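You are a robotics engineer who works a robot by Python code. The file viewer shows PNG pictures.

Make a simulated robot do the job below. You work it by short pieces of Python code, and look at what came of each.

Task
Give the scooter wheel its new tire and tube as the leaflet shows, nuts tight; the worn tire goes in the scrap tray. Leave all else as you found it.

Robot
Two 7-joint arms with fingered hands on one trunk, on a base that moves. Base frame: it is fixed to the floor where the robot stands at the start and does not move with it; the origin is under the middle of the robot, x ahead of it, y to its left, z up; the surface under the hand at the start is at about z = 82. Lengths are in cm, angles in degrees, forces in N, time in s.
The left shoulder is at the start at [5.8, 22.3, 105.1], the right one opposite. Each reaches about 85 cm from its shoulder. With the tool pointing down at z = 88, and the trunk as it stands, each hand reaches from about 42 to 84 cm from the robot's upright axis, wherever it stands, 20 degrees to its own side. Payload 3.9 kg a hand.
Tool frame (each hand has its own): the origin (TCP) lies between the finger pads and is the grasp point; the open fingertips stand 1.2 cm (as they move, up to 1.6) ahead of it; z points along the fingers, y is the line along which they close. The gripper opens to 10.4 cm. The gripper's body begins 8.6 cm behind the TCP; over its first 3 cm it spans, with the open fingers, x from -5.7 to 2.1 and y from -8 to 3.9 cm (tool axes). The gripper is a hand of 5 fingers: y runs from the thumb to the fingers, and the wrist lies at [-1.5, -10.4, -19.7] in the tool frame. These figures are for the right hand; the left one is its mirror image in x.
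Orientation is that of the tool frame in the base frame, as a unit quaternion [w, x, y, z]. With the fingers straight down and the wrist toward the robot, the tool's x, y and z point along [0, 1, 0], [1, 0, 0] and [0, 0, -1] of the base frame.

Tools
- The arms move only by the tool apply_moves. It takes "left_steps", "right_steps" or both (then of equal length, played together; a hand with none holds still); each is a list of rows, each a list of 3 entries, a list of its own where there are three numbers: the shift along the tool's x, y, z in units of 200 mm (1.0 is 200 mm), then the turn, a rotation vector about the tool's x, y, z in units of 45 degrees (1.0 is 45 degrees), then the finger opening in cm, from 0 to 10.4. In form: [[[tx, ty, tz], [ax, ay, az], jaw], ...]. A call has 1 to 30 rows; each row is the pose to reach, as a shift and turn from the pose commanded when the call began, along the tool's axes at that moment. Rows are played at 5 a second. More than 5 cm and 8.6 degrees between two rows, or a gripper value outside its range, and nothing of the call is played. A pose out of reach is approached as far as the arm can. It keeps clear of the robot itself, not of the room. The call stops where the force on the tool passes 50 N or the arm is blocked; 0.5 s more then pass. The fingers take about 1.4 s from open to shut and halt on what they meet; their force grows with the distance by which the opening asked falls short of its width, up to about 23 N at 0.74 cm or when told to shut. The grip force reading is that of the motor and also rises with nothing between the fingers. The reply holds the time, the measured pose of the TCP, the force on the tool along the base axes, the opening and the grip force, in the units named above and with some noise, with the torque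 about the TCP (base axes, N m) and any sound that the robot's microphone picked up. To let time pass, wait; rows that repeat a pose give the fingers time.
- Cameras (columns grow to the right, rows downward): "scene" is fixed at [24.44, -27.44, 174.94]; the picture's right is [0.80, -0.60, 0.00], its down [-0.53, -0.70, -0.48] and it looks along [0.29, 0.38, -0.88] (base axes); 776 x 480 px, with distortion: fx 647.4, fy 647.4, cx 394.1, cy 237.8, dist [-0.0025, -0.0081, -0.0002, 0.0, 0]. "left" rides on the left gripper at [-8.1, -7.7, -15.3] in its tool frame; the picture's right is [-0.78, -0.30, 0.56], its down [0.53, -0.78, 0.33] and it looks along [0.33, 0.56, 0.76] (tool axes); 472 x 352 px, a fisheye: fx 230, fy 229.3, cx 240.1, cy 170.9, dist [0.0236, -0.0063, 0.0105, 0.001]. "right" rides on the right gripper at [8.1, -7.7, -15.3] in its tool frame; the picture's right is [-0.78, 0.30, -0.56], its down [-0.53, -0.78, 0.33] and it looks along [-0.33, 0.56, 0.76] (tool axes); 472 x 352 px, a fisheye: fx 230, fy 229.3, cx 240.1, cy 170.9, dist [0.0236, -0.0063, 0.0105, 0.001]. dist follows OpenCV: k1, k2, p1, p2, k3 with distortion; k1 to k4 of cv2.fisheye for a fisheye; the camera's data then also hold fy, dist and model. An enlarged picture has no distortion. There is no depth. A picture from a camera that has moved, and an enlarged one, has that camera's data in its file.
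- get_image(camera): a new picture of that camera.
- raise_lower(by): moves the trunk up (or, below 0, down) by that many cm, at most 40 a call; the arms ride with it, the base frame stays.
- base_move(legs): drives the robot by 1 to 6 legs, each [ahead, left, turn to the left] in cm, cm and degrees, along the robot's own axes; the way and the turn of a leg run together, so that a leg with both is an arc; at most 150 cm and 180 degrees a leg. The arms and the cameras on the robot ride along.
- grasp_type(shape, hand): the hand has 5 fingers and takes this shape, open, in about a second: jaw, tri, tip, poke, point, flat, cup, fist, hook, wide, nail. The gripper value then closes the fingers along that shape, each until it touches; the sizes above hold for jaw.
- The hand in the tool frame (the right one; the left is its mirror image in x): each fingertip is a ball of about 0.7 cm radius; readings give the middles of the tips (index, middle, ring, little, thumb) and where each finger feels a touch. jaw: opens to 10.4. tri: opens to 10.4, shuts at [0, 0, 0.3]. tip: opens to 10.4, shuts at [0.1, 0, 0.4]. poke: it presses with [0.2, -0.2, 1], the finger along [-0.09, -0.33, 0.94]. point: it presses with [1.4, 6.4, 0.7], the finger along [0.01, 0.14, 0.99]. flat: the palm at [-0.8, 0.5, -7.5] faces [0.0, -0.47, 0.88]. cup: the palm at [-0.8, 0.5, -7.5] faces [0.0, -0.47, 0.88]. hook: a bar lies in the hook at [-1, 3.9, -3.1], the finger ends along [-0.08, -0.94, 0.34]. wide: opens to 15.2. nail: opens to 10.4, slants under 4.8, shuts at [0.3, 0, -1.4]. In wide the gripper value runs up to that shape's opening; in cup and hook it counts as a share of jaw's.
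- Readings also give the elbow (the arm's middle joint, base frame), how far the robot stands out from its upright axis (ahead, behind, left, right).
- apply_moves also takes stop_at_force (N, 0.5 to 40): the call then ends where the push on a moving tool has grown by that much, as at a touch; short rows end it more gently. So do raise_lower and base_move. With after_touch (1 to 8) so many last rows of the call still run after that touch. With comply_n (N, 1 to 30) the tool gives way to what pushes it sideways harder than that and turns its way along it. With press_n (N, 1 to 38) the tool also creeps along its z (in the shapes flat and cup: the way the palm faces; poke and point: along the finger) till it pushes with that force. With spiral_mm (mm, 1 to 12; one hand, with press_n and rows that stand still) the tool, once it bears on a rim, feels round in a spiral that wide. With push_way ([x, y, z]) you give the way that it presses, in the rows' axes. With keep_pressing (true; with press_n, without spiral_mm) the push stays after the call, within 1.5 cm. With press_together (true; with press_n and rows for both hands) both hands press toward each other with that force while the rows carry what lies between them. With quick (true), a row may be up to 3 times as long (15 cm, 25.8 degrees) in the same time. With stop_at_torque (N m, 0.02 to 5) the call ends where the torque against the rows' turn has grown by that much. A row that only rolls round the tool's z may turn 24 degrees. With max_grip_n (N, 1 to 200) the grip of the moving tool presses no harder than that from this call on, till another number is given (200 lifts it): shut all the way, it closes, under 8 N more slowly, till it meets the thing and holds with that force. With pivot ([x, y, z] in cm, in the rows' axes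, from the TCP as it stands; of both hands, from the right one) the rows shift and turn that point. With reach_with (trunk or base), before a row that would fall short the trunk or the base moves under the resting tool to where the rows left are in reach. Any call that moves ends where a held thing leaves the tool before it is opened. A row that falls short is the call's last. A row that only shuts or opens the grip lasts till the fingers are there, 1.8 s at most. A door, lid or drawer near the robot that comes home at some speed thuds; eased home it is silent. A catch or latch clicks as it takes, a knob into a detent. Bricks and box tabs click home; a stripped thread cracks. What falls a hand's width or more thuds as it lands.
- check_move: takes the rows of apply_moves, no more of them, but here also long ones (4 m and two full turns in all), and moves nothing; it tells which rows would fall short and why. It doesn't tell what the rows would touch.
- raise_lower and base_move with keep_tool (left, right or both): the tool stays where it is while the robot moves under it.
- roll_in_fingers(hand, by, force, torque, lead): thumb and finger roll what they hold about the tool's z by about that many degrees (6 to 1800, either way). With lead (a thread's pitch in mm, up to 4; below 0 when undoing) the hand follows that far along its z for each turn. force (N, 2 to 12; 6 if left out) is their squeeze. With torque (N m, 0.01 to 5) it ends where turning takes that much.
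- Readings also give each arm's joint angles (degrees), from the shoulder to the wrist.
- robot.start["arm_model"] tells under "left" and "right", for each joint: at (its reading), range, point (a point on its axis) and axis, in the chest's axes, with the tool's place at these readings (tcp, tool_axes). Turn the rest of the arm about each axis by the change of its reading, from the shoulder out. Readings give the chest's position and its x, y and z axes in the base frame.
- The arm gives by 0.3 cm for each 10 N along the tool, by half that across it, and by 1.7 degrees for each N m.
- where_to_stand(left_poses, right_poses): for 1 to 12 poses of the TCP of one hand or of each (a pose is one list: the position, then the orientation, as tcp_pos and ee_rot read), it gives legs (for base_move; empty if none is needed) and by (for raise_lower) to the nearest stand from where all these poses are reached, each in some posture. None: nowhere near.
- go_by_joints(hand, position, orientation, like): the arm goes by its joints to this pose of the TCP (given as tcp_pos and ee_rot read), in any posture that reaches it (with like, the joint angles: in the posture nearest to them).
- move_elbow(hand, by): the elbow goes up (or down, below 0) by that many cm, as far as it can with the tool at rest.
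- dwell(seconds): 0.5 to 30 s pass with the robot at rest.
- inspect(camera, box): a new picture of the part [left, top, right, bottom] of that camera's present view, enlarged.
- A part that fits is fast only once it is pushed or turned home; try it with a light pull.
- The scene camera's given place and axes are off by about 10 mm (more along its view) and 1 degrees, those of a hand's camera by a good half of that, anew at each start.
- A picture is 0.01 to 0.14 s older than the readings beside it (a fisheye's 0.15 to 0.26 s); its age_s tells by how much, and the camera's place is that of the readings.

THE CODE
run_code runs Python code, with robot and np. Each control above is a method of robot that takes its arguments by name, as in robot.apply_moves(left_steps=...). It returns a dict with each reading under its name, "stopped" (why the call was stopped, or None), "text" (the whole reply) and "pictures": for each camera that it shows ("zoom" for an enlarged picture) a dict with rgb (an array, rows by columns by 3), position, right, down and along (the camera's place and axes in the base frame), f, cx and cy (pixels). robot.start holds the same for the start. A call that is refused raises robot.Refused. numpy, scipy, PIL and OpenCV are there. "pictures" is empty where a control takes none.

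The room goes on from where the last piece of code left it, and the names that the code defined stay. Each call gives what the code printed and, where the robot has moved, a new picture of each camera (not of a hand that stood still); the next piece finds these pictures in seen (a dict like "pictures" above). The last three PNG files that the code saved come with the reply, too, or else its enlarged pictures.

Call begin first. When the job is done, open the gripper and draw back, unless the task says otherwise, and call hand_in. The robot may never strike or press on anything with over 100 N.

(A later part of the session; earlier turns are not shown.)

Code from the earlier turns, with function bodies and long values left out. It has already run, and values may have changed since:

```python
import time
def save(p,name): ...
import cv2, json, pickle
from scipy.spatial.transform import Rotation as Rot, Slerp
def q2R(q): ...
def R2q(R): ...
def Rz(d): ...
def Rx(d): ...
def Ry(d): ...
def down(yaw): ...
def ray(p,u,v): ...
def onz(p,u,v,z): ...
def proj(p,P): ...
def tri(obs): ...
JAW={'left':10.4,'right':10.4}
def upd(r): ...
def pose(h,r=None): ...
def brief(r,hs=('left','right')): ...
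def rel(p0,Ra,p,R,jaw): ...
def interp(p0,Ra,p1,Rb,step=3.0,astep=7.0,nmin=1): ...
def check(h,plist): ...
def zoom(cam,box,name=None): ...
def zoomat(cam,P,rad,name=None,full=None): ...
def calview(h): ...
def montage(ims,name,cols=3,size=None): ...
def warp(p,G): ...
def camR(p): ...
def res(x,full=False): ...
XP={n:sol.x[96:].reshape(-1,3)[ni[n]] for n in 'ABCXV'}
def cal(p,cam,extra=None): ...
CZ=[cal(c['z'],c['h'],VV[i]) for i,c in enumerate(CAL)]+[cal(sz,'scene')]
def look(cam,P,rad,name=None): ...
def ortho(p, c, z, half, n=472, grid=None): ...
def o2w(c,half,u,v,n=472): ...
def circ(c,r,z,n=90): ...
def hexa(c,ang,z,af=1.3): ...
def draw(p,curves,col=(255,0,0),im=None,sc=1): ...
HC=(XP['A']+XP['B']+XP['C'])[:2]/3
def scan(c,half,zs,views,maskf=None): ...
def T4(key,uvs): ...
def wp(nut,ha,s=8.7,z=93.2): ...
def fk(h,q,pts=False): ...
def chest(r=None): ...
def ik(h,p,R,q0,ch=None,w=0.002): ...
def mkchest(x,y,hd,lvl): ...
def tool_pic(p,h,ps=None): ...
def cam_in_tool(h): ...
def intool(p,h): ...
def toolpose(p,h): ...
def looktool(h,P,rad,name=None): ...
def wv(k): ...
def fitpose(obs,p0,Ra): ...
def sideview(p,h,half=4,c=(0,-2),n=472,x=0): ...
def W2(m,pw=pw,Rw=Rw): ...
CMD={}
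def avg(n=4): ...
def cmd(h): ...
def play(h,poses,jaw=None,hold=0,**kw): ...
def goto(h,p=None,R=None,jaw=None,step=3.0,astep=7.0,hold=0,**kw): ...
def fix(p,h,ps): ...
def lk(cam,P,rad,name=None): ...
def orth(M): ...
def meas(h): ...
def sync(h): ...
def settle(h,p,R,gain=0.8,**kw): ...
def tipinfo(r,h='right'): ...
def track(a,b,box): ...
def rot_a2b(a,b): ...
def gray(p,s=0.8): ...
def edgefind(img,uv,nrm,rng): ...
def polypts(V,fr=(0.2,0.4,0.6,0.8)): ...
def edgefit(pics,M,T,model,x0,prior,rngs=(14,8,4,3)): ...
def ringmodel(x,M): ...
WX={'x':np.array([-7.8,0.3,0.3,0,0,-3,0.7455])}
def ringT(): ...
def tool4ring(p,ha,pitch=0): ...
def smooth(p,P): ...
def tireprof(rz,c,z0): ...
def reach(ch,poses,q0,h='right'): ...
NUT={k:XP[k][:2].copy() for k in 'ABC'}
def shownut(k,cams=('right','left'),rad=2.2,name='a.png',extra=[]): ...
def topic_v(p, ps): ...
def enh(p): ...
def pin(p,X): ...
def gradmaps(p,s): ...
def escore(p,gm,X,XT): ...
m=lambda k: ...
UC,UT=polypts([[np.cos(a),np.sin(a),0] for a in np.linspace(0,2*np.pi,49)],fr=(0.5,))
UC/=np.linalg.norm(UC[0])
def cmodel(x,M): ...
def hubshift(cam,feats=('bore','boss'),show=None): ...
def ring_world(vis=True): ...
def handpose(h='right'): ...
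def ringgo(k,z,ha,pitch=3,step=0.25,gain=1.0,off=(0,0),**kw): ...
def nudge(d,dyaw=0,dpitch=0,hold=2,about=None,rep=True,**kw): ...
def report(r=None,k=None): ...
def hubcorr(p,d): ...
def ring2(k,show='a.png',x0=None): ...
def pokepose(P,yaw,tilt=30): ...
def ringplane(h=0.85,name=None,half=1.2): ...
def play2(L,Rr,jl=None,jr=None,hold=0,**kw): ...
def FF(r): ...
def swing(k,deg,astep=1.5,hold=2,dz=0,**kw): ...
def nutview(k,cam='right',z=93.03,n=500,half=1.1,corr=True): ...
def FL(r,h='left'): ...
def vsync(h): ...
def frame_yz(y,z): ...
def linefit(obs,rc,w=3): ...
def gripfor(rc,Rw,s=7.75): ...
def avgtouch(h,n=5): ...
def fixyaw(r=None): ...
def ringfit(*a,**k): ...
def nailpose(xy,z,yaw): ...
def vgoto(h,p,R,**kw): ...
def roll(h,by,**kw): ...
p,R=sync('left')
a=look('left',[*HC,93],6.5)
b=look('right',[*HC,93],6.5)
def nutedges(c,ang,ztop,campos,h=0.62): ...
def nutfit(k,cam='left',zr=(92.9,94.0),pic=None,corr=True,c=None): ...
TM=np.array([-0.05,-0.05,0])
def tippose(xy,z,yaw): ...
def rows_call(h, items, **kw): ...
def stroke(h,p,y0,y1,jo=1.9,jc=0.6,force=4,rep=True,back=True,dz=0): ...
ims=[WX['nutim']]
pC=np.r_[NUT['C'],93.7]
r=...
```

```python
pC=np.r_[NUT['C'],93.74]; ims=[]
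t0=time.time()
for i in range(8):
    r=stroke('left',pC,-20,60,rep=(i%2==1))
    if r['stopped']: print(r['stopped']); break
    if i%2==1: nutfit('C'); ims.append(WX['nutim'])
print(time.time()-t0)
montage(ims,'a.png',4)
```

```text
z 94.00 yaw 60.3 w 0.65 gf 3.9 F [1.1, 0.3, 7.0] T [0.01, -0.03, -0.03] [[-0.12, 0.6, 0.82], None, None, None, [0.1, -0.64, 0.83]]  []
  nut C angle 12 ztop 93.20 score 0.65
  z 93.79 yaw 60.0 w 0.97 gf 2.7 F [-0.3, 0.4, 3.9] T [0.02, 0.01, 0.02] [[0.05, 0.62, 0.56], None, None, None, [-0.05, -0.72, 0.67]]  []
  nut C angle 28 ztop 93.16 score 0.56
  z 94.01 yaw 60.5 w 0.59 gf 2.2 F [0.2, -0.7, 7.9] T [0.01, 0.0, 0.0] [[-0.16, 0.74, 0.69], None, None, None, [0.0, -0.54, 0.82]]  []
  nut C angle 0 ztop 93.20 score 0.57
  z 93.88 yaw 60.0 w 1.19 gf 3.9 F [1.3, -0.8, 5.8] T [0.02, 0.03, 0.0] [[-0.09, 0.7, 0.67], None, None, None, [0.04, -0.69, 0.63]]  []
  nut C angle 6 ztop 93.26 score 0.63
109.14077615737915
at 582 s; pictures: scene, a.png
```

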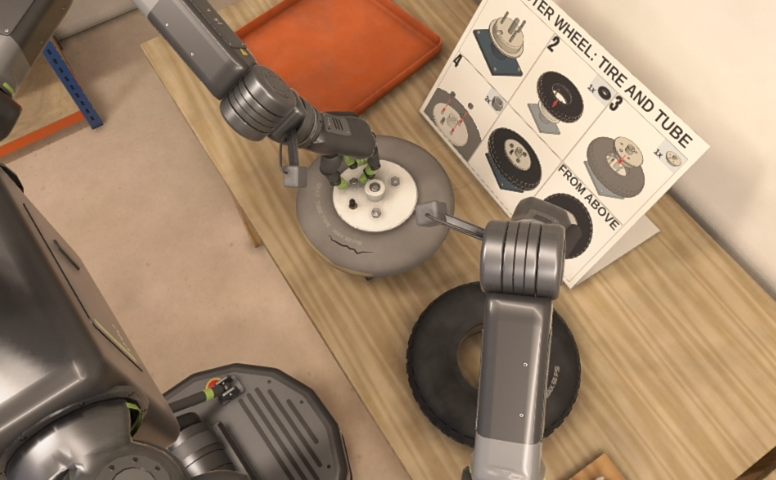

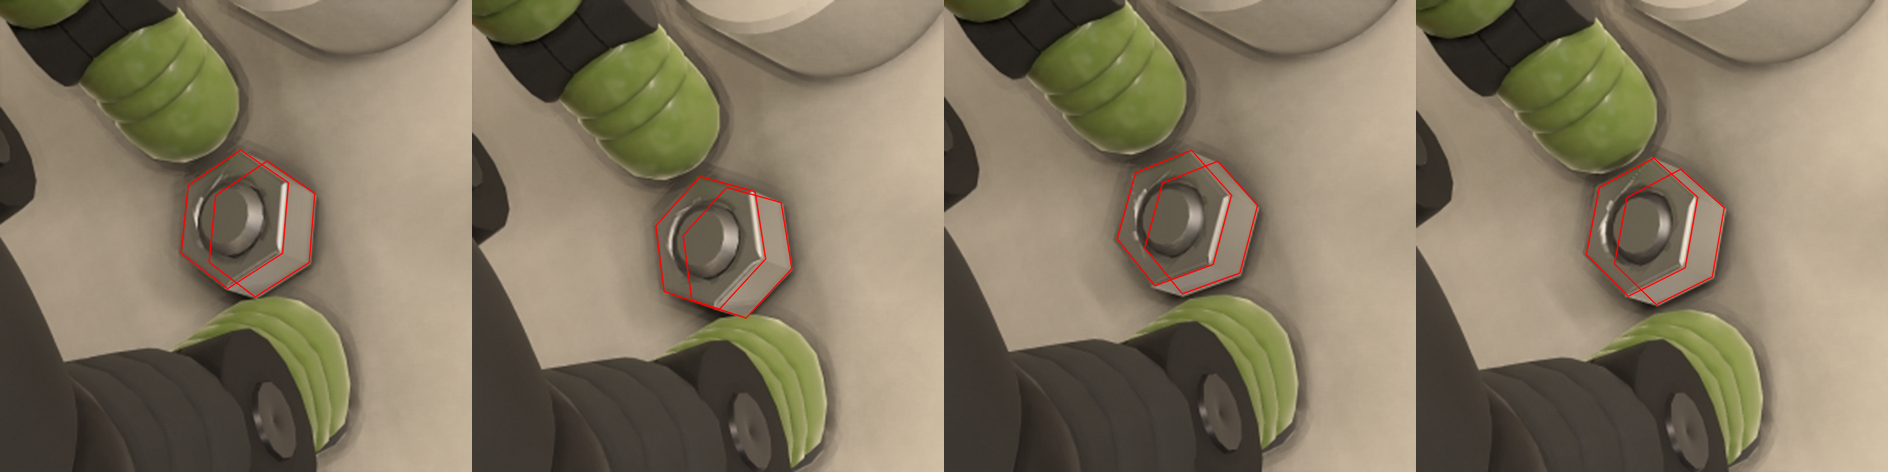

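```python
def nf(): return nutfit('C',zr=(93.0,93.7))
r=rows_call('left',[(pC,down(-20),2.3)]*2); nf()
r=rows_call('left',[(pC,down(-20),0.6)]*2,max_grip_n=4); FL(r); nf(); ims=[WX['nutim']]
for y in (0,20,40,60):
    r=rows_call('left',[(pC,down(y),0.6)]*2); nf(); ims.append(WX['nutim'])
FL(r)
r=rows_call('left',[(pC,down(60),2.3)]*2); FL(r); nf(); ims.append(WX['nutim'])
r=rows_call('left',[(pC,down(y),2.3) for y in (40,20,0,-20,-20)]); FL(r); nf(); ims.append(WX['nutim'])
montage([cv2.resize(i,None,fx=.6,fy=.6) for i in ims],'a.png',7)
```

```text
nut C angle 6 ztop 93.28 score 0.62
  z 93.84 yaw -19.8 w 1.00 gf 3.7 F [1.1, -0.2, 0.8] T [0.0, -0.01, 0.02] [[-0.07, 0.74, 0.57], None, None, None, [-0.11, -0.65, 0.36]]  []
  nut C angle 6 ztop 93.30 score 0.35
  nut C angle 18 ztop 93.32 score 0.27
  nut C angle -22 ztop 93.34 score 0.26
  nut C angle 0 ztop 93.36 score 0.26
  nut C angle 20 ztop 93.32 score 0.31
  z 93.82 yaw 60.2 w 1.02 gf 4.0 F [-0.4, -0.7, 1.5] T [-0.01, 0.0, 0.04] [[-0.11, 0.64, 0.4], None, None, None, [-0.18, -0.65, 0.51]]  []
  z 93.72 yaw 60.1 w 2.34 gf 0.0 F [0.2, 0.4, 0.5] T [0.01, 0.02, 0.01] None  []
  nut C angle 24 ztop 93.30 score 0.68
  z 93.69 yaw -20.2 w 2.40 gf 0.1 F [0.5, -0.7, 0.1] T [-0.02, 0.0, 0.01] None  []
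  nut C angle 22 ztop 93.26 score 0.56
at 591 s; pictures: scene, a.png
```

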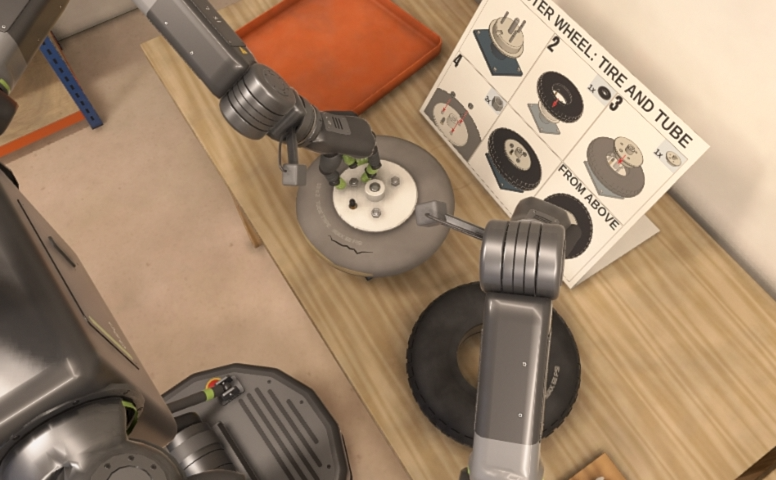

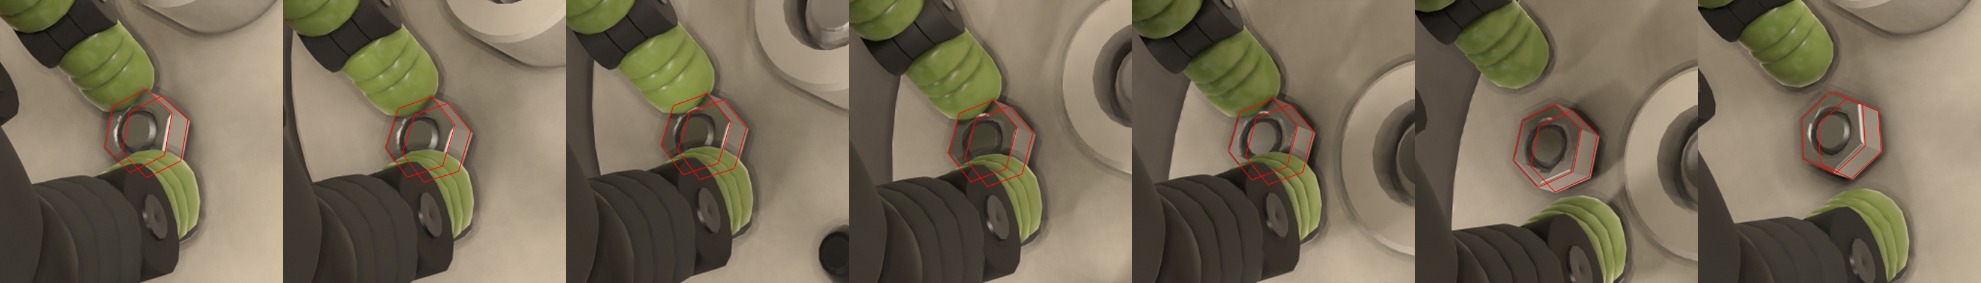

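```python
ims=[]
for i in range(9):
    r=stroke('left',pC,-20,60,jo=2.3,rep=(i%3==2))
    if r['stopped']: print(r['stopped']); break
    if i%3==2: a,z,s=nutfit('C',zr=(93.1,94.0)); ims.append(WX['nutim'])
ims.append(look('right',[*NUT['C'],93.2],2))
montage(ims,'a.png',4)
```

```text
z 93.74 yaw 60.3 w 0.98 gf 4.0 F [0.3, 0.2, 1.4] T [0.01, -0.01, -0.03] [[-0.07, 0.71, 0.52], None, None, None, [0.05, -0.68, 0.23]]  []
  nut C angle -30 ztop 93.34 score 0.59
  z 93.61 yaw 59.9 w 1.46 gf 4.0 F [-3.4, 0.8, 1.9] T [0.04, 0.04, -0.01] [[-0.29, 0.56, 0.36], None, None, None, [-0.04, -0.89, 0.45]]  []
  nut C angle -14 ztop 93.42 score 0.55
  z 93.73 yaw 60.2 w 1.10 gf 4.2 F [-0.2, -1.7, 3.0] T [0.02, 0.0, -0.05] [[-0.26, 0.8, 0.66], None, None, None, [-0.16, -0.73, 0.31]]  []
  nut C angle 24 ztop 93.44 score 0.53
at 639 s; pictures: scene, a.png
```

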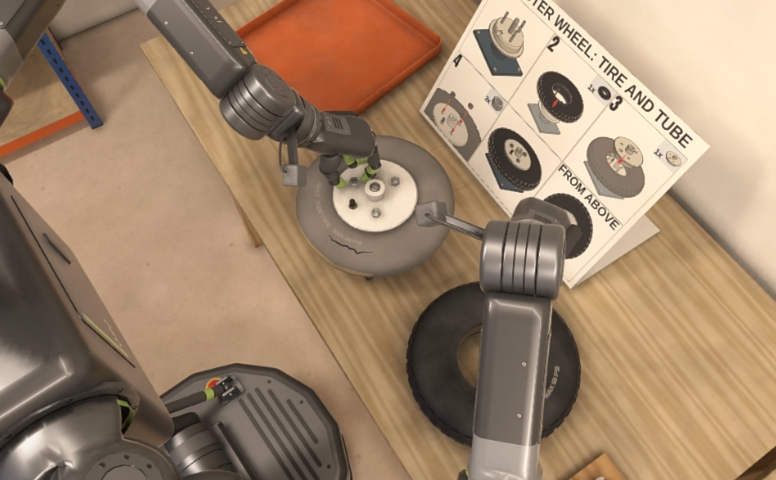

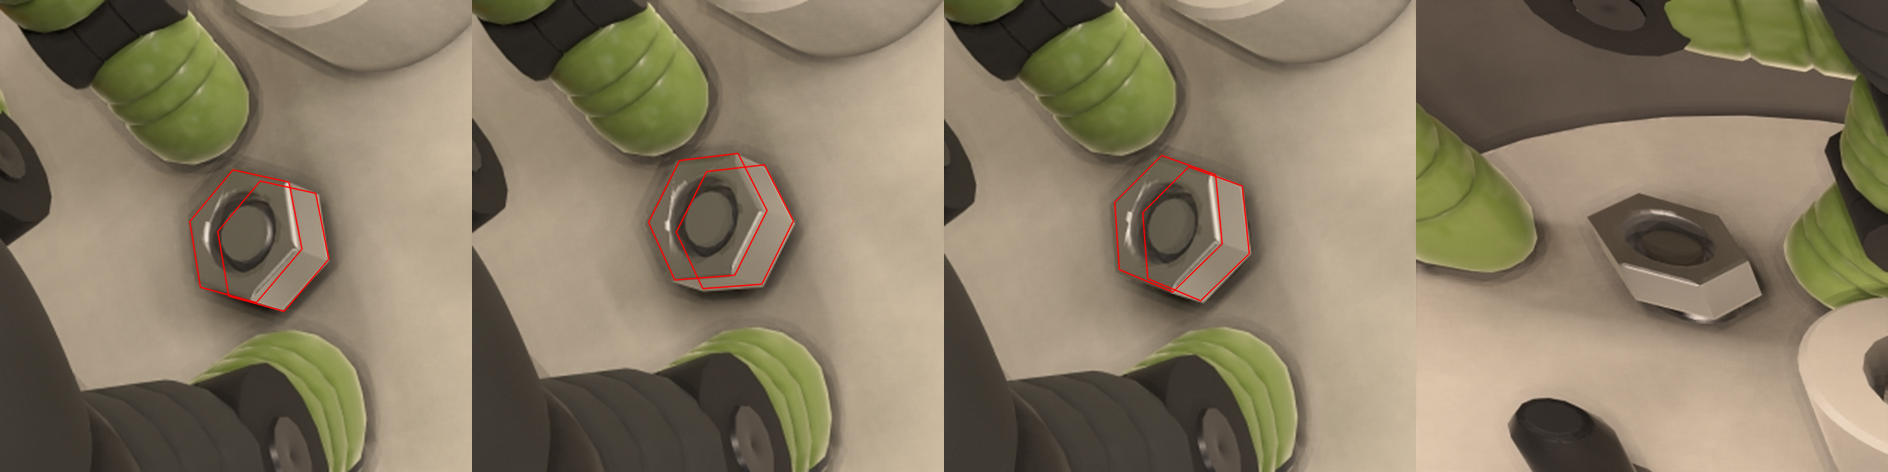

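```python
ims=[]
def flatyaw(a,lo): 
    # smallest yaw >= lo whose pinch axis is normal to a flat of a nut with a corner at angle a
    return lo+((a+30-lo)%60)
for i in range(10):
    if i%3==0: vgoto('left',pC,down(-20),hold=1)
    y0=flatyaw(a,-28); y0=y0 if y0<15 else -20
    y0=max(y0,-22)
    r=rows_call('left',[(pC,down((y0-20)/2),2.3),(pC,down(y0),2.3)])
    r=stroke('left',pC,y0,62,jo=2.3,rep=True)
    if r['stopped']: print(r['stopped']); break
    a0=a; a,z,s=nutfit('C',zr=(93.2,94.0)); print('   stroke',round(62-y0),'expected angle',round((a0+62-y0+30)%60-30))
    if z>=93.6: break
ims=[WX['nutim'],look('right',[*NUT['C'],93.2],2)]
montage(ims,'a.png',2)
```

```text
z 93.66 yaw 62.2 w 0.87 gf 3.6 F [2.2, 1.4, 0.3] T [-0.03, -0.02, -0.05] [[-0.01, 0.67, 0.41], None, None, None, [-0.1, -0.58, 0.29]]  []
  nut C angle -30 ztop 93.46 score 0.63
   stroke 68 expected angle -28
  z 93.64 yaw 62.5 w 1.21 gf 3.8 F [3.4, 1.2, -0.4] T [0.05, -0.03, -0.05] [[0.05, 0.66, 0.32], None, None, None, [-0.1, -0.61, 0.14]]  []
  nut C angle 28 ztop 93.52 score 0.61
   stroke 62 expected angle -28
  z 93.66 yaw 62.1 w 1.33 gf 3.8 F [2.5, 0.5, 1.0] T [0.01, -0.02, 0.0] [[0.06, 0.75, 0.43], None, None, None, [-0.09, -0.59, 0.23]]  []
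  nut C angle 26 ztop 93.52 score 0.63
   stroke 64 expected angle -28
  z 93.72 yaw 62.1 w 1.07 gf 4.0 F [0.7, 0.3, 0.4] T [0.01, 0.0, -0.02] [[0.05, 0.72, 0.36], None, None, None, [-0.04, -0.63, 0.31]]  []
  nut C angle 24 ztop 93.54 score 0.55
   stroke 66 expected angle -28
  z 93.85 yaw 62.2 w 0.90 gf 4.2 F [-0.1, 2.1, 1.8] T [0.04, -0.01, 0.01] [[-0.05, 0.7, 0.44], None, None, None, [-0.01, -0.6, 0.3]]  []
  nut C angle 22 ztop 93.58 score 0.69
   stroke 68 expected angle -28
  z 93.85 yaw 62.2 w 0.95 gf 4.1 F [-0.8, 0.5, -0.3] T [0.01, 0.0, 0.0] [[-0.09, 0.64, 0.43], None, None, None, [-0.07, -0.67, 0.35]]  []
  nut C angle -28 ztop 93.56 score 0.54
   stroke 70 expected angle -28
  z 93.79 yaw 61.8 w 1.05 gf 3.4 F [-0.1, 1.7, 0.2] T [-0.03, 0.0, -0.01] [[-0.04, 0.56, 0.4], None, None, None, [-0.13, -0.71, 0.34]]  []
  nut C angle 24 ztop 93.56 score 0.63
   stroke 60 expected angle -28
  z 93.78 yaw 62.1 w 0.73 gf 3.8 F [0.4, -0.4, -0.5] T [-0.01, -0.01, 0.0] [[0.03, 0.62, 0.37], None, None, None, [0.02, -0.7, 0.3]]  []
  nut C angle -28 ztop 93.56 score 0.67
   stroke 68 expected angle -28
  z 93.76 yaw 61.9 w 1.00 gf 3.8 F [-0.5, 0.2, 0.9] T [-0.05, 0.03, -0.02] [[-0.13, 0.64, 0.34], None, None, None, [0.05, -0.66, 0.28]]  []
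  nut C angle -26 ztop 93.64 score 0.62
   stroke 60 expected angle -28
at 697 s; pictures: scene, left, a.png
```

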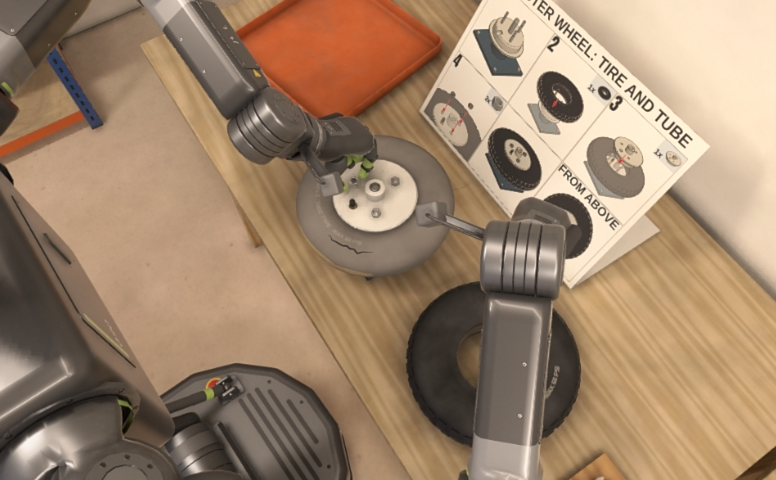

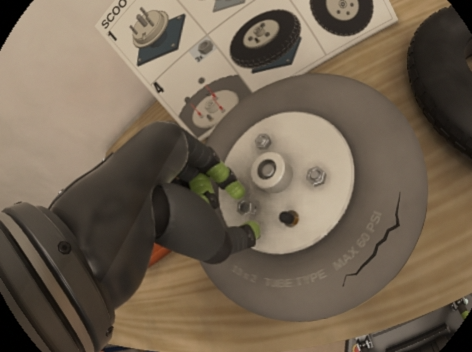

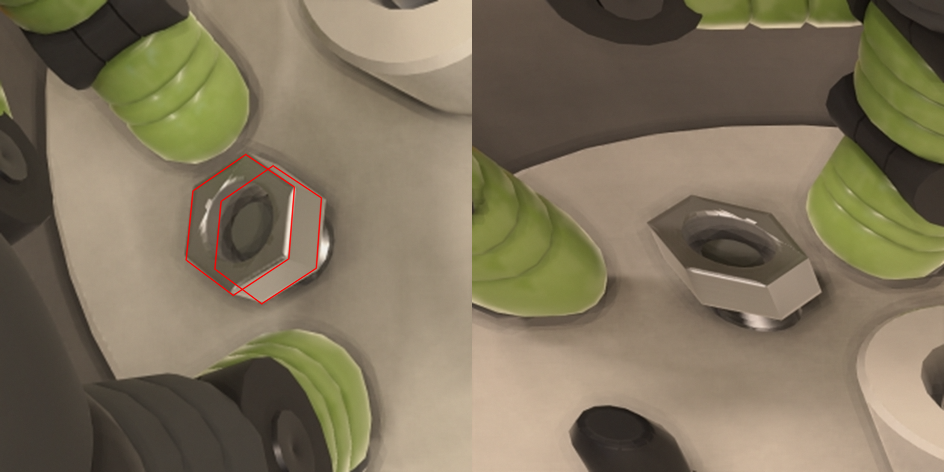

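```python
def pulltest(h,k,p,yaw,dz=0.3):
    r=rows_call(h,[(p+[0,0,dz/2],down(yaw),JAW[h])]+[(p+[0,0,dz],down(yaw),JAW[h])]*5)
    FL(r,h); a,z,s=nutfit(k,h,zr=(93.4,94.5)); return r,a,z,s
ims=[]
for i in range(4):
    y0=2
    r=stroke('left',pC,y0,62,jo=2.3,back=False,force=5)
    a1,z1,s1=nutfit('C',zr=(93.4,94.5))
    r,a2,z2,s2=pulltest('left','C',pC,62); ims.append(WX['nutim'])
    if z2-z1>0.17: print('free'); break
    r=rows_call('left',[(pC,down(62),0.6)]*2+[(pC,down(62),2.3)]*2+[(pC,down(y),2.3) for y in (42,22,2,2)])
    a,z,s=nutfit('C',zr=(93.4,94.2))
montage(ims,'a.png',4)
```

```text
z 93.79 yaw 62.2 w 0.90 gf 4.4 F [0.1, 0.5, -0.1] T [-0.02, 0.01, 0.05] [[-0.17, 0.57, 0.4], None, None, None, [0.06, -0.75, 0.35]]  []
  nut C angle 24 ztop 93.62 score 0.33
  z 94.00 yaw 62.0 w 0.90 gf 5.0 F [0.3, 0.4, 0.2] T [-0.02, 0.01, 0.02] [[-0.14, 0.55, 0.41], None, None, None, [0.03, -0.76, 0.29]]  []
  nut C angle 24 ztop 93.76 score 0.18
  nut C angle -28 ztop 93.58 score 0.60
  z 93.75 yaw 62.2 w 0.85 gf 5.1 F [-0.6, -0.1, 1.1] T [-0.02, -0.02, 0.01] [[-0.07, 0.65, 0.42], None, None, None, [0.04, -0.67, 0.32]]  []
  nut C angle -28 ztop 93.52 score 0.32
  z 93.99 yaw 62.0 w 0.85 gf 5.8 F [0.3, 0.8, -0.5] T [0.0, 0.03, -0.01] [[-0.02, 0.58, 0.42], None, None, None, [0.06, -0.81, 0.31]]  []
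  nut C angle -24 ztop 93.80 score 0.22
free
at 706 s; pictures: scene, left, a.png
```

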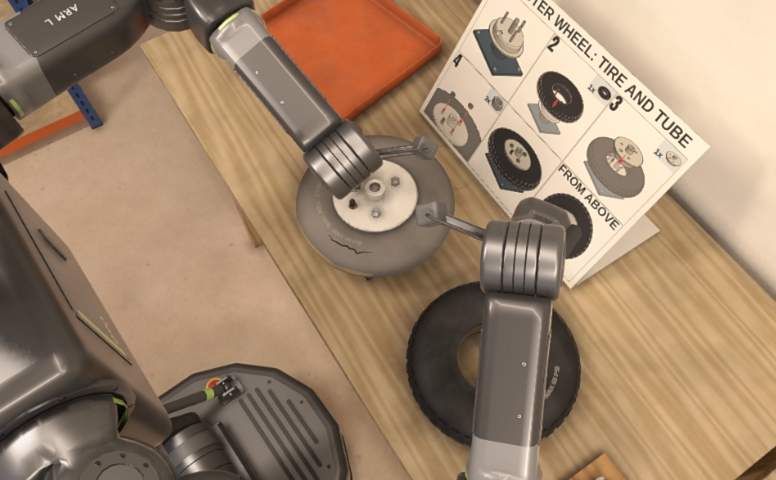

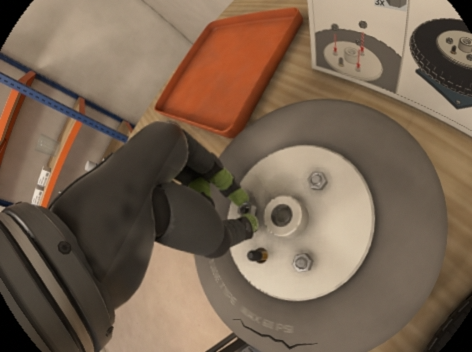

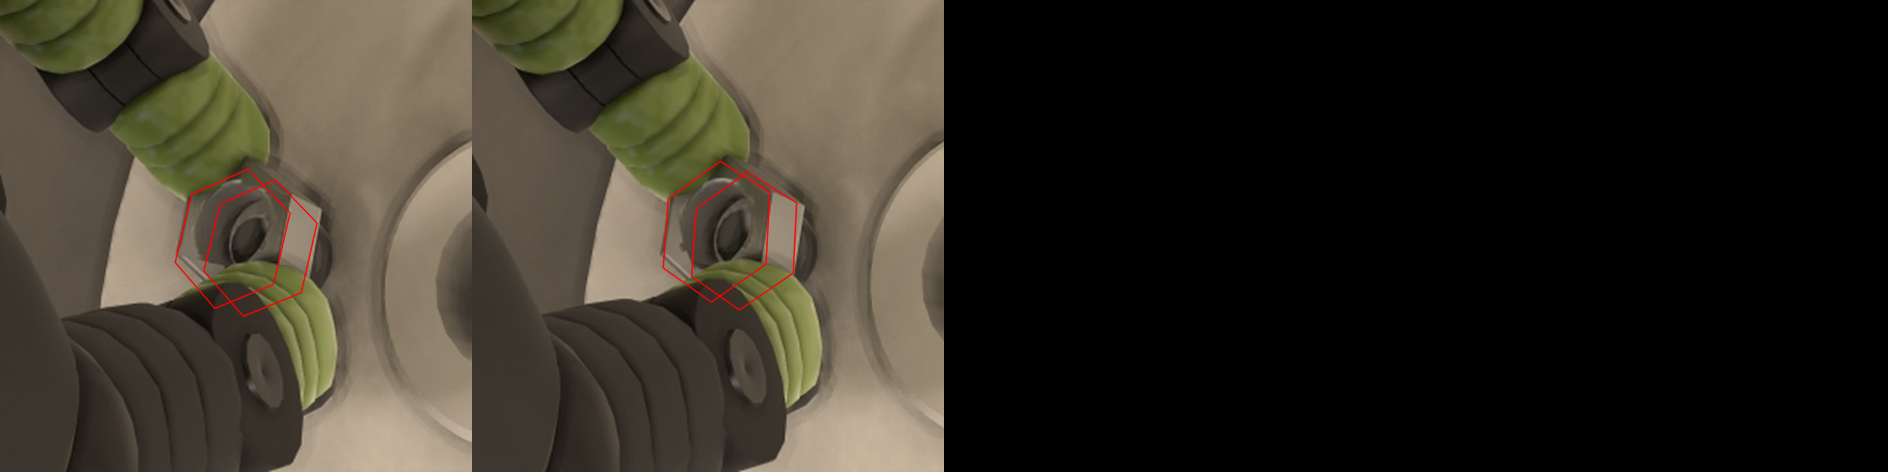

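```python
SPOT={'C':np.array([46,44.]),'B':np.array([46,39.5]),'A':np.array([46,35.])}
def putnut(k):
    p,R=cmd('left'); r=goto('left',[p[0],p[1],97],R,step=0.8); FL(r)
    r=goto('left',[*SPOT[k],97],down(0),step=2,astep=7); FL(r)
    r=goto('left',[*SPOT[k],84.3],down(0),step=2,hold=1)
    r=goto('left',[*SPOT[k],83.0],down(0),step=0.12,hold=1,stop_at_force=2); FL(r)
    i0=looktool('left',[0,0,0.4],2.5)
    r=goto('left',jaw=2.3,hold=2); p,R=cmd('left'); r=goto('left',p+[0,0,4],R,step=1,hold=2)
    i1=look('left',[*SPOT[k],82.8],3); return [i0,i1]
ims=putnut('C'); montage(ims,'a.png',2)
```

```text
z 97.06 yaw 62.1 w 0.85 gf 4.8 F [1.0, 0.8, 0.2] T [-0.02, 0.01, 0.0] [[-0.06, 0.62, 0.4], None, None, None, [-0.02, -0.75, 0.33]]  []
  z 96.94 yaw -0.2 w 0.82 gf 5.3 F [-0.2, -0.2, -0.8] T [-0.01, 0.03, 0.0] [[-0.08, 0.63, 0.38], None, None, None, [0.0, -0.74, 0.24]]  []
  z 83.37 yaw -0.1 w 0.74 gf 5.6 F [0.4, 0.3, 1.5] T [0.02, -0.02, -0.01] [[-0.15, 0.7, 0.5], None, None, None, [-0.08, -0.64, 0.3]] stopped in row 12 (left hand): the force on the tool changed by as much as was asked; the commanded pose now lies on the row's line, as far along as the tool got []
at 720 s; pictures: scene, left, a.png
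```

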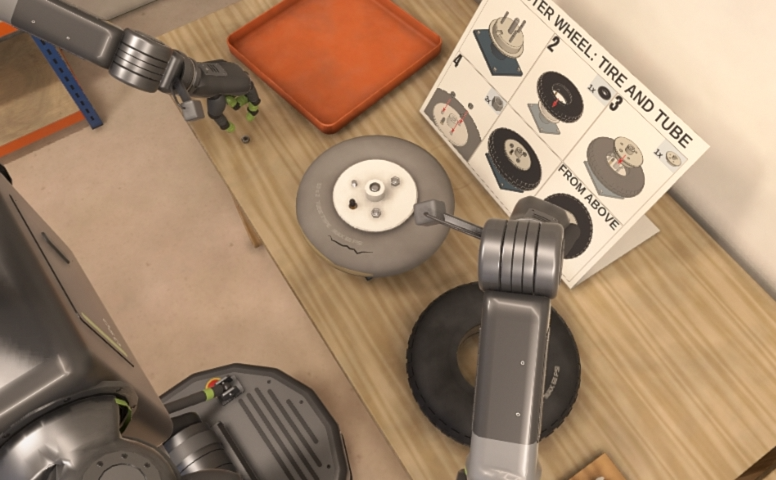

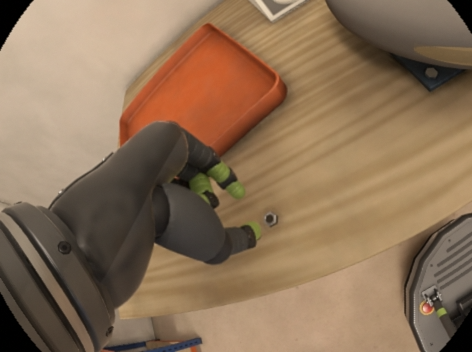

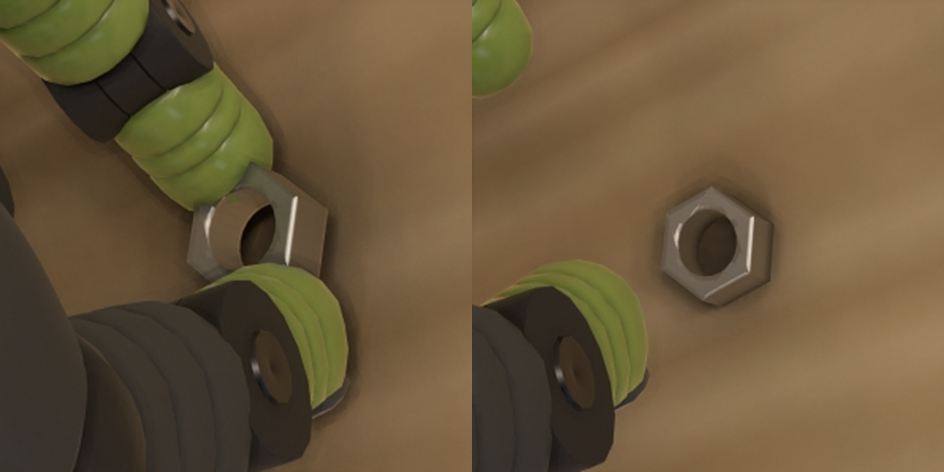

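```python
RANGE={'C':(-20,62),'B':(-76,4),'A':(-134,-56)}
def approach(k,z=93.74,h='left'):
    lo,hi=RANGE[k]; y=hi-60; p=np.r_[NUT[k],z]
    P,R=cmd(h)
    if P[2]<96.5: goto(h,[P[0],P[1],97.5],R,jaw=2.3)
    r=goto(h,[*NUT[k],97.5],down(y),jaw=2.3); r=goto(h,[*NUT[k],95.3],down(y),step=1,hold=2)
    r=vgoto(h,p,down(y),step=0.25,hold=2,stop_at_force=4); FL(r,h); return p
def unscrew(k,p,nmax=40,zstop=93.52,h='left'):
    lo,hi=RANGE[k]; a,z,s=nutfit(k,h,zr=(92.95,93.9)); zs=[z]
    for i in range(nmax):
        y0=flatyaw(a,lo); yc=np.degrees(np.arctan2(cmd(h)[1][1,1],cmd(h)[1][0,1]))
        if i%4==3 or CMD[h] is None: vsync(h)
        n=max(1,int(np.ceil(abs(y0-yc)/20))); r=rows_call(h,[(p,down(yc+(y0-yc)*(j+1)/n),2.3) for j in range(n)]+[(p,down(y0),2.3)])
        r=stroke(h,p,y0,hi,jo=2.3,rep=False,force=4)
        if r['stopped']: print(r['stopped']); FL(r,h); return False
        import io,contextlib
        with contextlib.redirect_stdout(io.StringIO()): a,z,s=nutfit(k,h,zr=(92.95,93.9))
        print('(%d: %.0f %.2f)'%(i,a,z),end=' '); zs.append(z)
        if len(zs)>3 and np.median(zs[-3:])>=zstop: break
    print(); return True
def liftnut(k,p,h='left',tries=5):
    lo,hi=RANGE[k]
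    for i in range(tries):
        a,z,s=nutfit(k,h,zr=(93.2,93.9)); y0=flatyaw(a,lo); vgoto(h,p,down(y0),hold=1)
        r=stroke(h,p,y0,hi,back=False,force=5); t0=avgtouch(h,3)
        r=rows_call(h,[(p+[0,0,0.2],down(hi),0.6)]+[(p+[0,0,0.4],down(hi),0.6)]*3); t1=avgtouch(h,3)
        d=np.nanmean((t1-t0)[[0,4],2]); print('  touch shift',d)
        if abs(d)<0.1: return True
        r=rows_call(h,[(p+[0,0,0.4],down(hi),2.3)]*2+[(p,down(hi),2.3)]+[(p,down(y),2.3) for y in (hi-20,hi-40,hi-60,hi-60)])
    return False
pB=approach('B'); ok=unscrew('B',pB)
montage([WX['nutim'],look('right',[*NUT['B'],93.2],2)],'a.png',2)
```

```text
weak hub fit 0.16520735896509317
  z 93.78 yaw -55.8 w 2.24 gf 0.1 F [-0.3, 0.1, -0.1] T [-0.02, 0.01, 0.02] None  []
no hub
  nut B angle 22 ztop 93.19 score 0.65
(0: -28 92.97) (1: -26 93.23) (2: -26 93.11) weak hub fit 0.133151042967137
(3: -20 93.13) (4: -14 93.31) (5: -14 93.21) (6: -14 93.21) weak hub fit 0.08458610175770657
(7: -4 93.53) (8: -26 93.41) (9: -24 93.31) (10: -22 92.99) weak hub fit 0.1093027784188463
(11: -22 93.39) (12: -22 93.37) (13: -14 93.11) (14: 2 92.95) weak hub fit 0.033328387931215446
(15: 18 93.33) stopped in row 7 (left hand): the held thing left the tool; the commanded pose is now the measured one
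  z 94.02 yaw 4.0 w 0.77 gf 0.0 F [0.0, -0.3, -0.2] T [0.0, 0.0, 0.01] None stopped in row 7 (left hand): the held thing left the tool; the commanded pose is now the measured one []
at 818 s; pictures: scene, left, a.png
```

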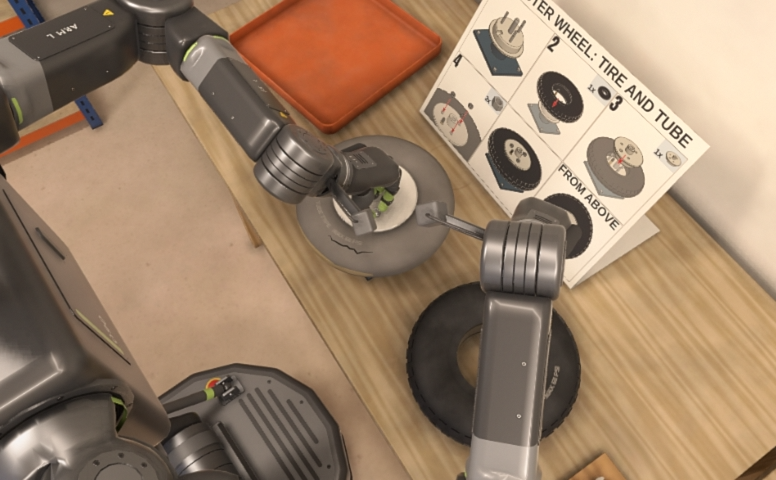

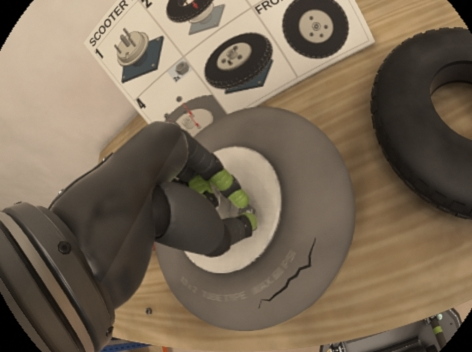

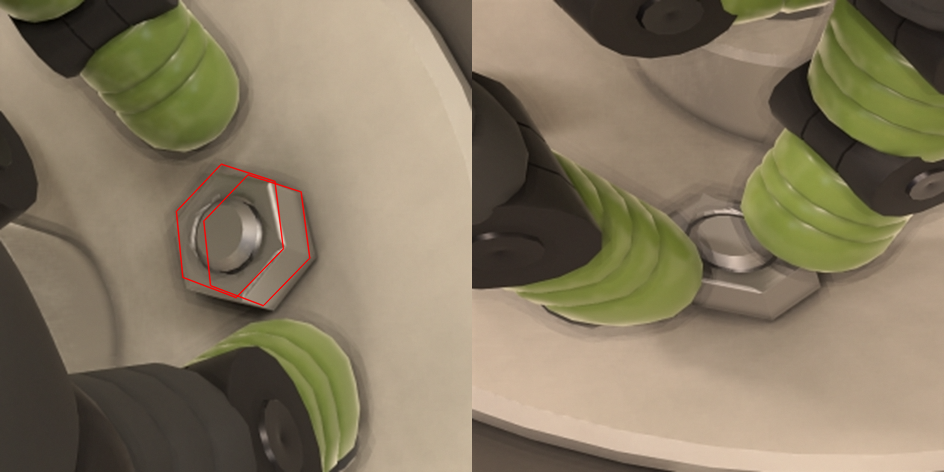

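```python
p,R=sync('left'); r=goto('left',p+[0,0,4],R,jaw=2.3,step=1)
r=goto('left',[*NUT['B'],100],down(-36))
r=upd(robot.grasp_type(shape='nail',hand='left')); JAW['left']=10.4; r=goto('left',jaw=2.3,hold=3)
# stud tip circle from the calibration views
x,e=edgefit([enh(c) for c in CZ],UC,UT,cmodel,[*NUT['B'],93.15,0.29],lambda x:np.zeros(1),rngs=(2,2,2)); print(x,e)
ZS=93.17
def studnut(k,h='left',zr=(92.95,93.8),quiet=False):
    c=NUT[k]; pic=look(h,[*c,93.0],1.8); gm=gradmaps(pic,1.5)
    g=np.arange(-0.3,0.301,0.02); off=np.stack(list(np.meshgrid(g,g))+[np.zeros((len(g),len(g)))],-1).reshape(-1,1,3)
    best=(-9,)
    for a in np.arange(-30,30,3.):
        P,T=nutedges(c,a,93.3,pic['position']); sc=escore(pic,gm,P+off,P+0.01*T+off); i=sc.argmax()
        if sc[i]>best[0]: best=(sc[i],a,off[i,0])
    s,a,o=best
    # the hexagon fixes a ray; slide along it to find where the stud tip is concentric
    v=np.r_[c,93.3]+o-pic['position']; v/=-v[2]; zs=np.arange(zr[0],zr[1],0.02); cs=np.array([np.r_[c,93.3]+o+v*(93.3-z) for z in zs]); cs2=cs.copy(); cs2[:,2]=ZS
    M=UC*0.29; ss=escore(pic,gm,M[None]+cs2[:,None,:],M[None]+0.01*UT[None]+cs2[:,None,:]); j=ss.argmax(); z=zs[j]; d=np.r_[cs[j,:2]-c,0]
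    WX['nutim']=draw(pic,[hexa(cs[j],a,z-0.04),hexa(cs[j],a,z-0.59),circ(cs[j],0.29,ZS)])
    if not quiet: print('  nut',k,'angle %.0f ztop %.2f scores %.2f %.2f shift'%(a,z,s,ss[j]),d[:2])
    return a,z,s,ss[j],d,pic
r=goto('left',*nailpose(NUT['B'],95,-36),step=1.2,hold=2)
studnut('B'); i0=WX['nutim']; studnut('B','right'); i1=WX['nutim']; studnut('A','right'); 
montage([i0,i1,WX['nutim']],'a.png')
```

```text
[51.569 12.645 93.317  0.305] 0.4193850006960078
  nut B angle 24 ztop 93.03 scores 0.69 0.66 shift [0.086 0.131]
  nut B angle 24 ztop 93.05 scores 0.68 0.60 shift [0.043 0.204]
  nut A angle -6 ztop 93.63 scores 0.17 0.06 shift [-0.425 -0.37 ]
at 826 s; pictures: scene, left, a.png
```

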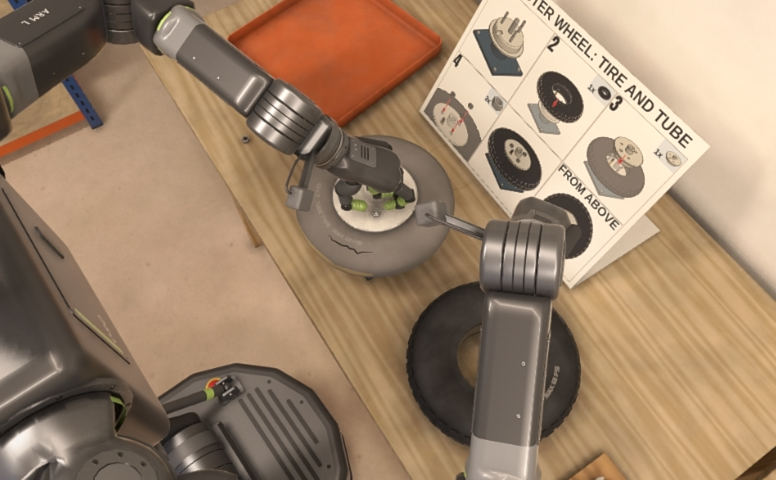

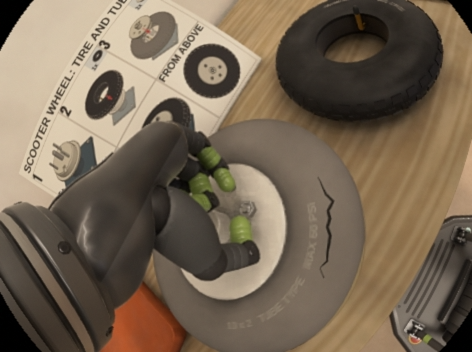

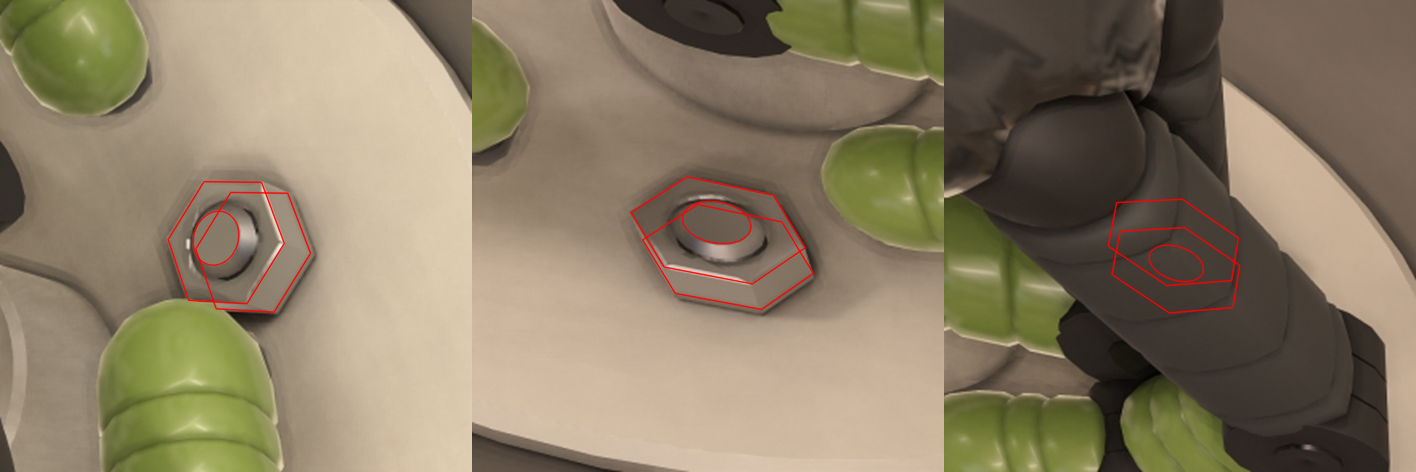

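```python
ZS=93.31
def nsync(k,h='left',quiet=True):
    a,z,s,s2,d,pic=studnut(k,h,quiet=quiet); P,R=toolpose(pic,h); Pm=meas(h)[0]
    if s>0.4 and s2>0.3:
        v=np.r_[NUT[k],ZS]-pic['position']; P=P-d+v/v[2]*(Pm[2]-P[2])
    else: P=Pm; print('weak stud fit',round(s,2),round(s2,2))
    c=CMD.get(h)
    CMD[h]=(P,R) if c is None else (c[0]+np.array([.7,.7,.4])*(P-c[0]),Rot.from_rotvec(0.4*Rot.from_matrix(R@c[1].T).as_rotvec()).as_matrix()@c[1])
    return a,z,s,s2
def yawof(R): return float(np.degrees(np.arctan2(R[1,1],R[0,1])))
def nstroke(k,z,y0,y1,force=5,jo=2.2,jc=0.6,back=True,rep=False,h='left',zopen=0.08,dz=0,xy=None,**kw):
    xy=NUT[k] if xy is None else xy
    n=int(np.ceil(abs(y1-y0)/8.3)); ys=[y0+(y1-y0)*(i+1)/n for i in range(n)]
    it=[(*nailpose(xy,z,y0),jo)]+[(*nailpose(xy,z,y0),jc)]*2+[(*nailpose(xy,z+dz*(i+1)/n,y),jc) for i,y in enumerate(ys)]+[(*nailpose(xy,z+dz,y1),jc)]
    r=rows_call(h,it,max_grip_n=force,**kw)
    if rep or r['stopped']: FL(r,h)
    if r['stopped'] or not back: return r
    it=[(*nailpose(xy,z+dz,y1),jo)]*2+[(*nailpose(xy,z+zopen,y),jo) for y in ys[::-1][1:]+[y0,y0]]
    return rows_call(h,it)
nsync('B',quiet=False)
r=goto('left',*nailpose(NUT['B'],93.6,-36),step=0.4,hold=1); nsync('B',quiet=False)
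r=goto('left',*nailpose(NUT['B'],93.0,-36),step=0.1,hold=1,stop_at_force=2); FL(r); print(meas('left')[0][2]+1.43)
for i in range(3):
    nsync('B',quiet=False); r=nstroke('B',93.15,-36,10,rep=True)
    if r['stopped']: break
nsync('B',quiet=False); save({'rgb':WX['nutim']},'a.png')
```

```text
nut B angle 24 ztop 93.17 scores 0.69 0.68 shift [-0.01   0.115]
  nut B angle 24 ztop 93.19 scores 0.65 0.61 shift [0.143 0.173]
  z 91.72 yaw -36.3 w 2.25 gf 0.0 F [0.2, 0.7, 2.1] T [-0.02, -0.03, 0.04] [[-0.59, 1.36, -0.65], None, None, None, None] stopped in row 8 (left hand): the force on the tool changed by as much as was asked; the commanded pose now lies on the row's line, as far along as the tool got []
93.16047855897438
  nut B angle 24 ztop 93.19 scores 0.71 0.65 shift [ 0.006 -0.028]
  z 91.97 yaw 10.3 w 0.93 gf 4.9 F [2.5, -1.6, 4.6] T [0.04, 0.03, -0.04] [[-0.05, 0.65, -0.98], [1.09, 2.5, -2.36], None, None, [-0.22, -0.7, -1.14]]  []
  nut B angle -18 ztop 93.21 scores 0.63 0.65 shift [0.009 0.051]
  z 91.95 yaw 10.3 w 0.99 gf 5.0 F [3.4, -1.0, 4.8] T [0.09, -0.03, -0.05] [[-0.28, 0.66, -0.93], [0.94, 2.56, -2.34], None, None, [-0.3, -0.79, -1.24]]  []
  nut B angle 24 ztop 93.21 scores 0.67 0.67 shift [0.031 0.191]
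  z 91.86 yaw 9.8 w 0.92 gf 4.9 F [4.0, -1.0, 5.3] T [0.08, -0.03, -0.05] [[-0.08, 0.61, -0.85], [1.09, 2.5, -2.32], None, None, [-0.28, -0.64, -1.07]]  []
  nut B angle -21 ztop 93.21 scores 0.60 0.62 shift [-0.03   0.031]
at 848 s; pictures: scene, left, a.png
```

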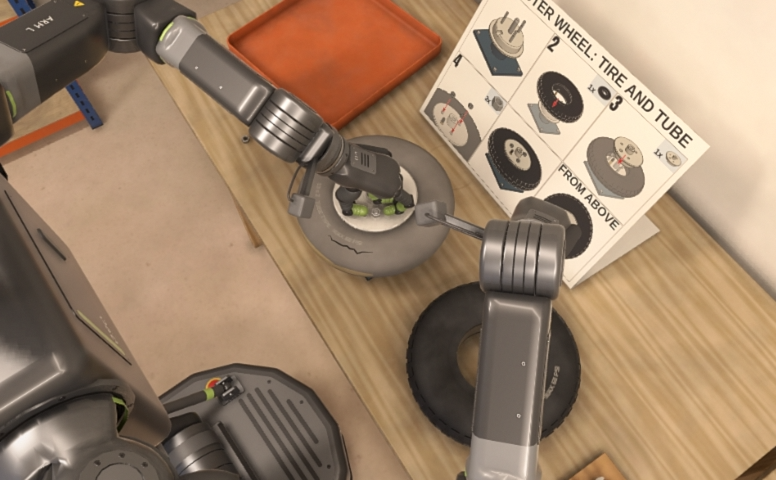

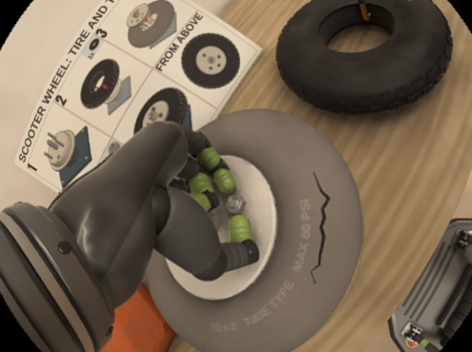

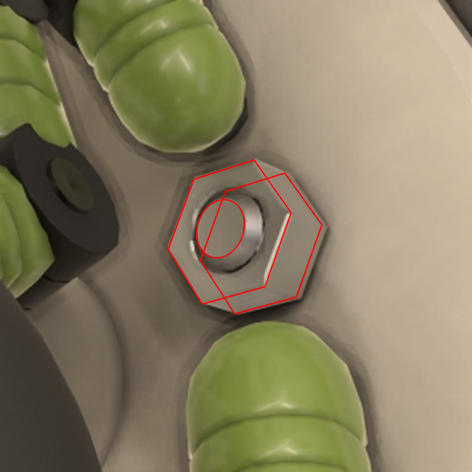

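```python
p,R=cmd('left'); r=goto('left',p+[0,0,7],R,step=1.5)
r=upd(robot.grasp_type(shape='tip',hand='left')); JAW['left']=10.4; r=goto('left',jaw=2.3,hold=3)
def tstroke(k,z,y0,y1,force=6,jo=2.3,jc=0.75,back=True,rep=False,h='left',yb=None,**kw):
    P=lambda zz,y:(np.r_[NUT[k],zz],down(y)); yc=yawof(cmd(h)[1]); yc=y0+((yc-y0+180)%360-180)
    seq=lambda a,b:[a+(b-a)*(i+1)/max(1,int(np.ceil(abs(b-a)/20))) for i in range(max(1,int(np.ceil(abs(b-a)/20))))]
    it=[(*P(z,y),jo) for y in seq(yc,y0)]+[(*P(z,y0),jo)]+[(*P(z,y0),jc)]*2+[(*P(z,y),jc) for y in seq(y0,y1)]+[(*P(z,y1),jc)]
    r=rows_call(h,it,max_grip_n=force,**kw)
    if rep or r['stopped']: FL(r,h)
    if r['stopped'] or not back: return r
    yb=y0 if yb is None else yb
    return rows_call(h,[(*P(z,y1),jo)]*2+[(*P(z+0.06,y),jo) for y in seq(y1,yb)+[yb]])
def approach(k,y,z,h='left'):
    P,R=cmd(h)
    if P[2]<96.5: goto(h,[P[0],P[1],97.5],R,jaw=2.3)
    r=goto(h,[*NUT[k],97.5],down(y),jaw=2.3); r=goto(h,[*NUT[k],95.0],down(y),step=1,hold=2); nsync(k,h)
    r=goto(h,[*NUT[k],z+0.3],down(y),step=0.4,hold=2,stop_at_force=4); nsync(k,h)
    r=goto(h,[*NUT[k],z+0.06],down(y),step=0.15,hold=2,stop_at_force=4); FL(r,h)
def unscrew(k,nmax=30,zstop=93.54,h='left',rep=False):
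    lo,hi=RANGE[k]; zs=[]
    for i in range(nmax):
        a,z,s,s2=nsync(k,h); zs.append(z); print('(%d: %.0f %.2f)'%(i,a,z),end=' ')
        if len(zs)>2 and np.median(zs[-3:])>=zstop: break
        r=tstroke(k,93.62 if z<93.3 else 93.72,flatyaw(a,lo),hi,h=h,yb=hi-60,rep=rep,force=6 if z<93.3 else 5)
        if r['stopped']: 
            r=goto(h,jaw=2.3,hold=2); r=goto(h,[*NUT[k],93.8],down(hi-60),hold=2)
    print(); return z
approach('B',-56,93.62); unscrew('B',5,rep=True)
save({'rgb':WX['nutim']},'a.png')
```

```text
z 93.63 yaw -56.2 w 2.13 gf 0.0 F [0.1, -0.5, 1.5] T [-0.04, -0.01, 0.03] [[-0.37, 1.96, 1.34], None, None, None, None]  []
(0: -21 93.19)   z 93.66 yaw 4.1 w 1.10 gf 5.9 F [1.8, -2.0, 2.9] T [-0.04, 0.01, 0.0] [[0.03, 0.78, 0.47], None, None, None, [-0.07, -0.58, 0.48]]  []
(1: -30 93.19)   z 93.76 yaw 3.8 w 1.44 gf 5.9 F [1.2, -1.4, 1.4] T [-0.04, -0.01, -0.03] [[0.04, 0.72, 0.5], None, None, None, [-0.06, -0.57, 0.44]]  []
(2: -30 93.23)   z 93.64 yaw 3.8 w 1.06 gf 5.3 F [2.2, -1.0, 2.3] T [-0.04, -0.06, 0.0] [[-0.02, 0.69, 0.51], None, None, None, [0.07, -0.58, 0.5]]  []
(3: 27 93.23)   z 93.62 yaw 3.9 w 1.05 gf 6.4 F [0.2, -0.9, 4.1] T [0.0, 0.0, -0.02] [[-0.15, 0.78, 0.49], None, None, None, [0.0, -0.53, 0.41]]  []
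(4: -30 93.29)   z 93.62 yaw 3.8 w 1.02 gf 5.9 F [1.9, -1.2, 3.0] T [-0.01, -0.02, 0.01] [[-0.13, 0.7, 0.5], None, None, None, [-0.1, -0.78, 0.4]]  []
at 886 s; pictures: scene, left, a.png
```

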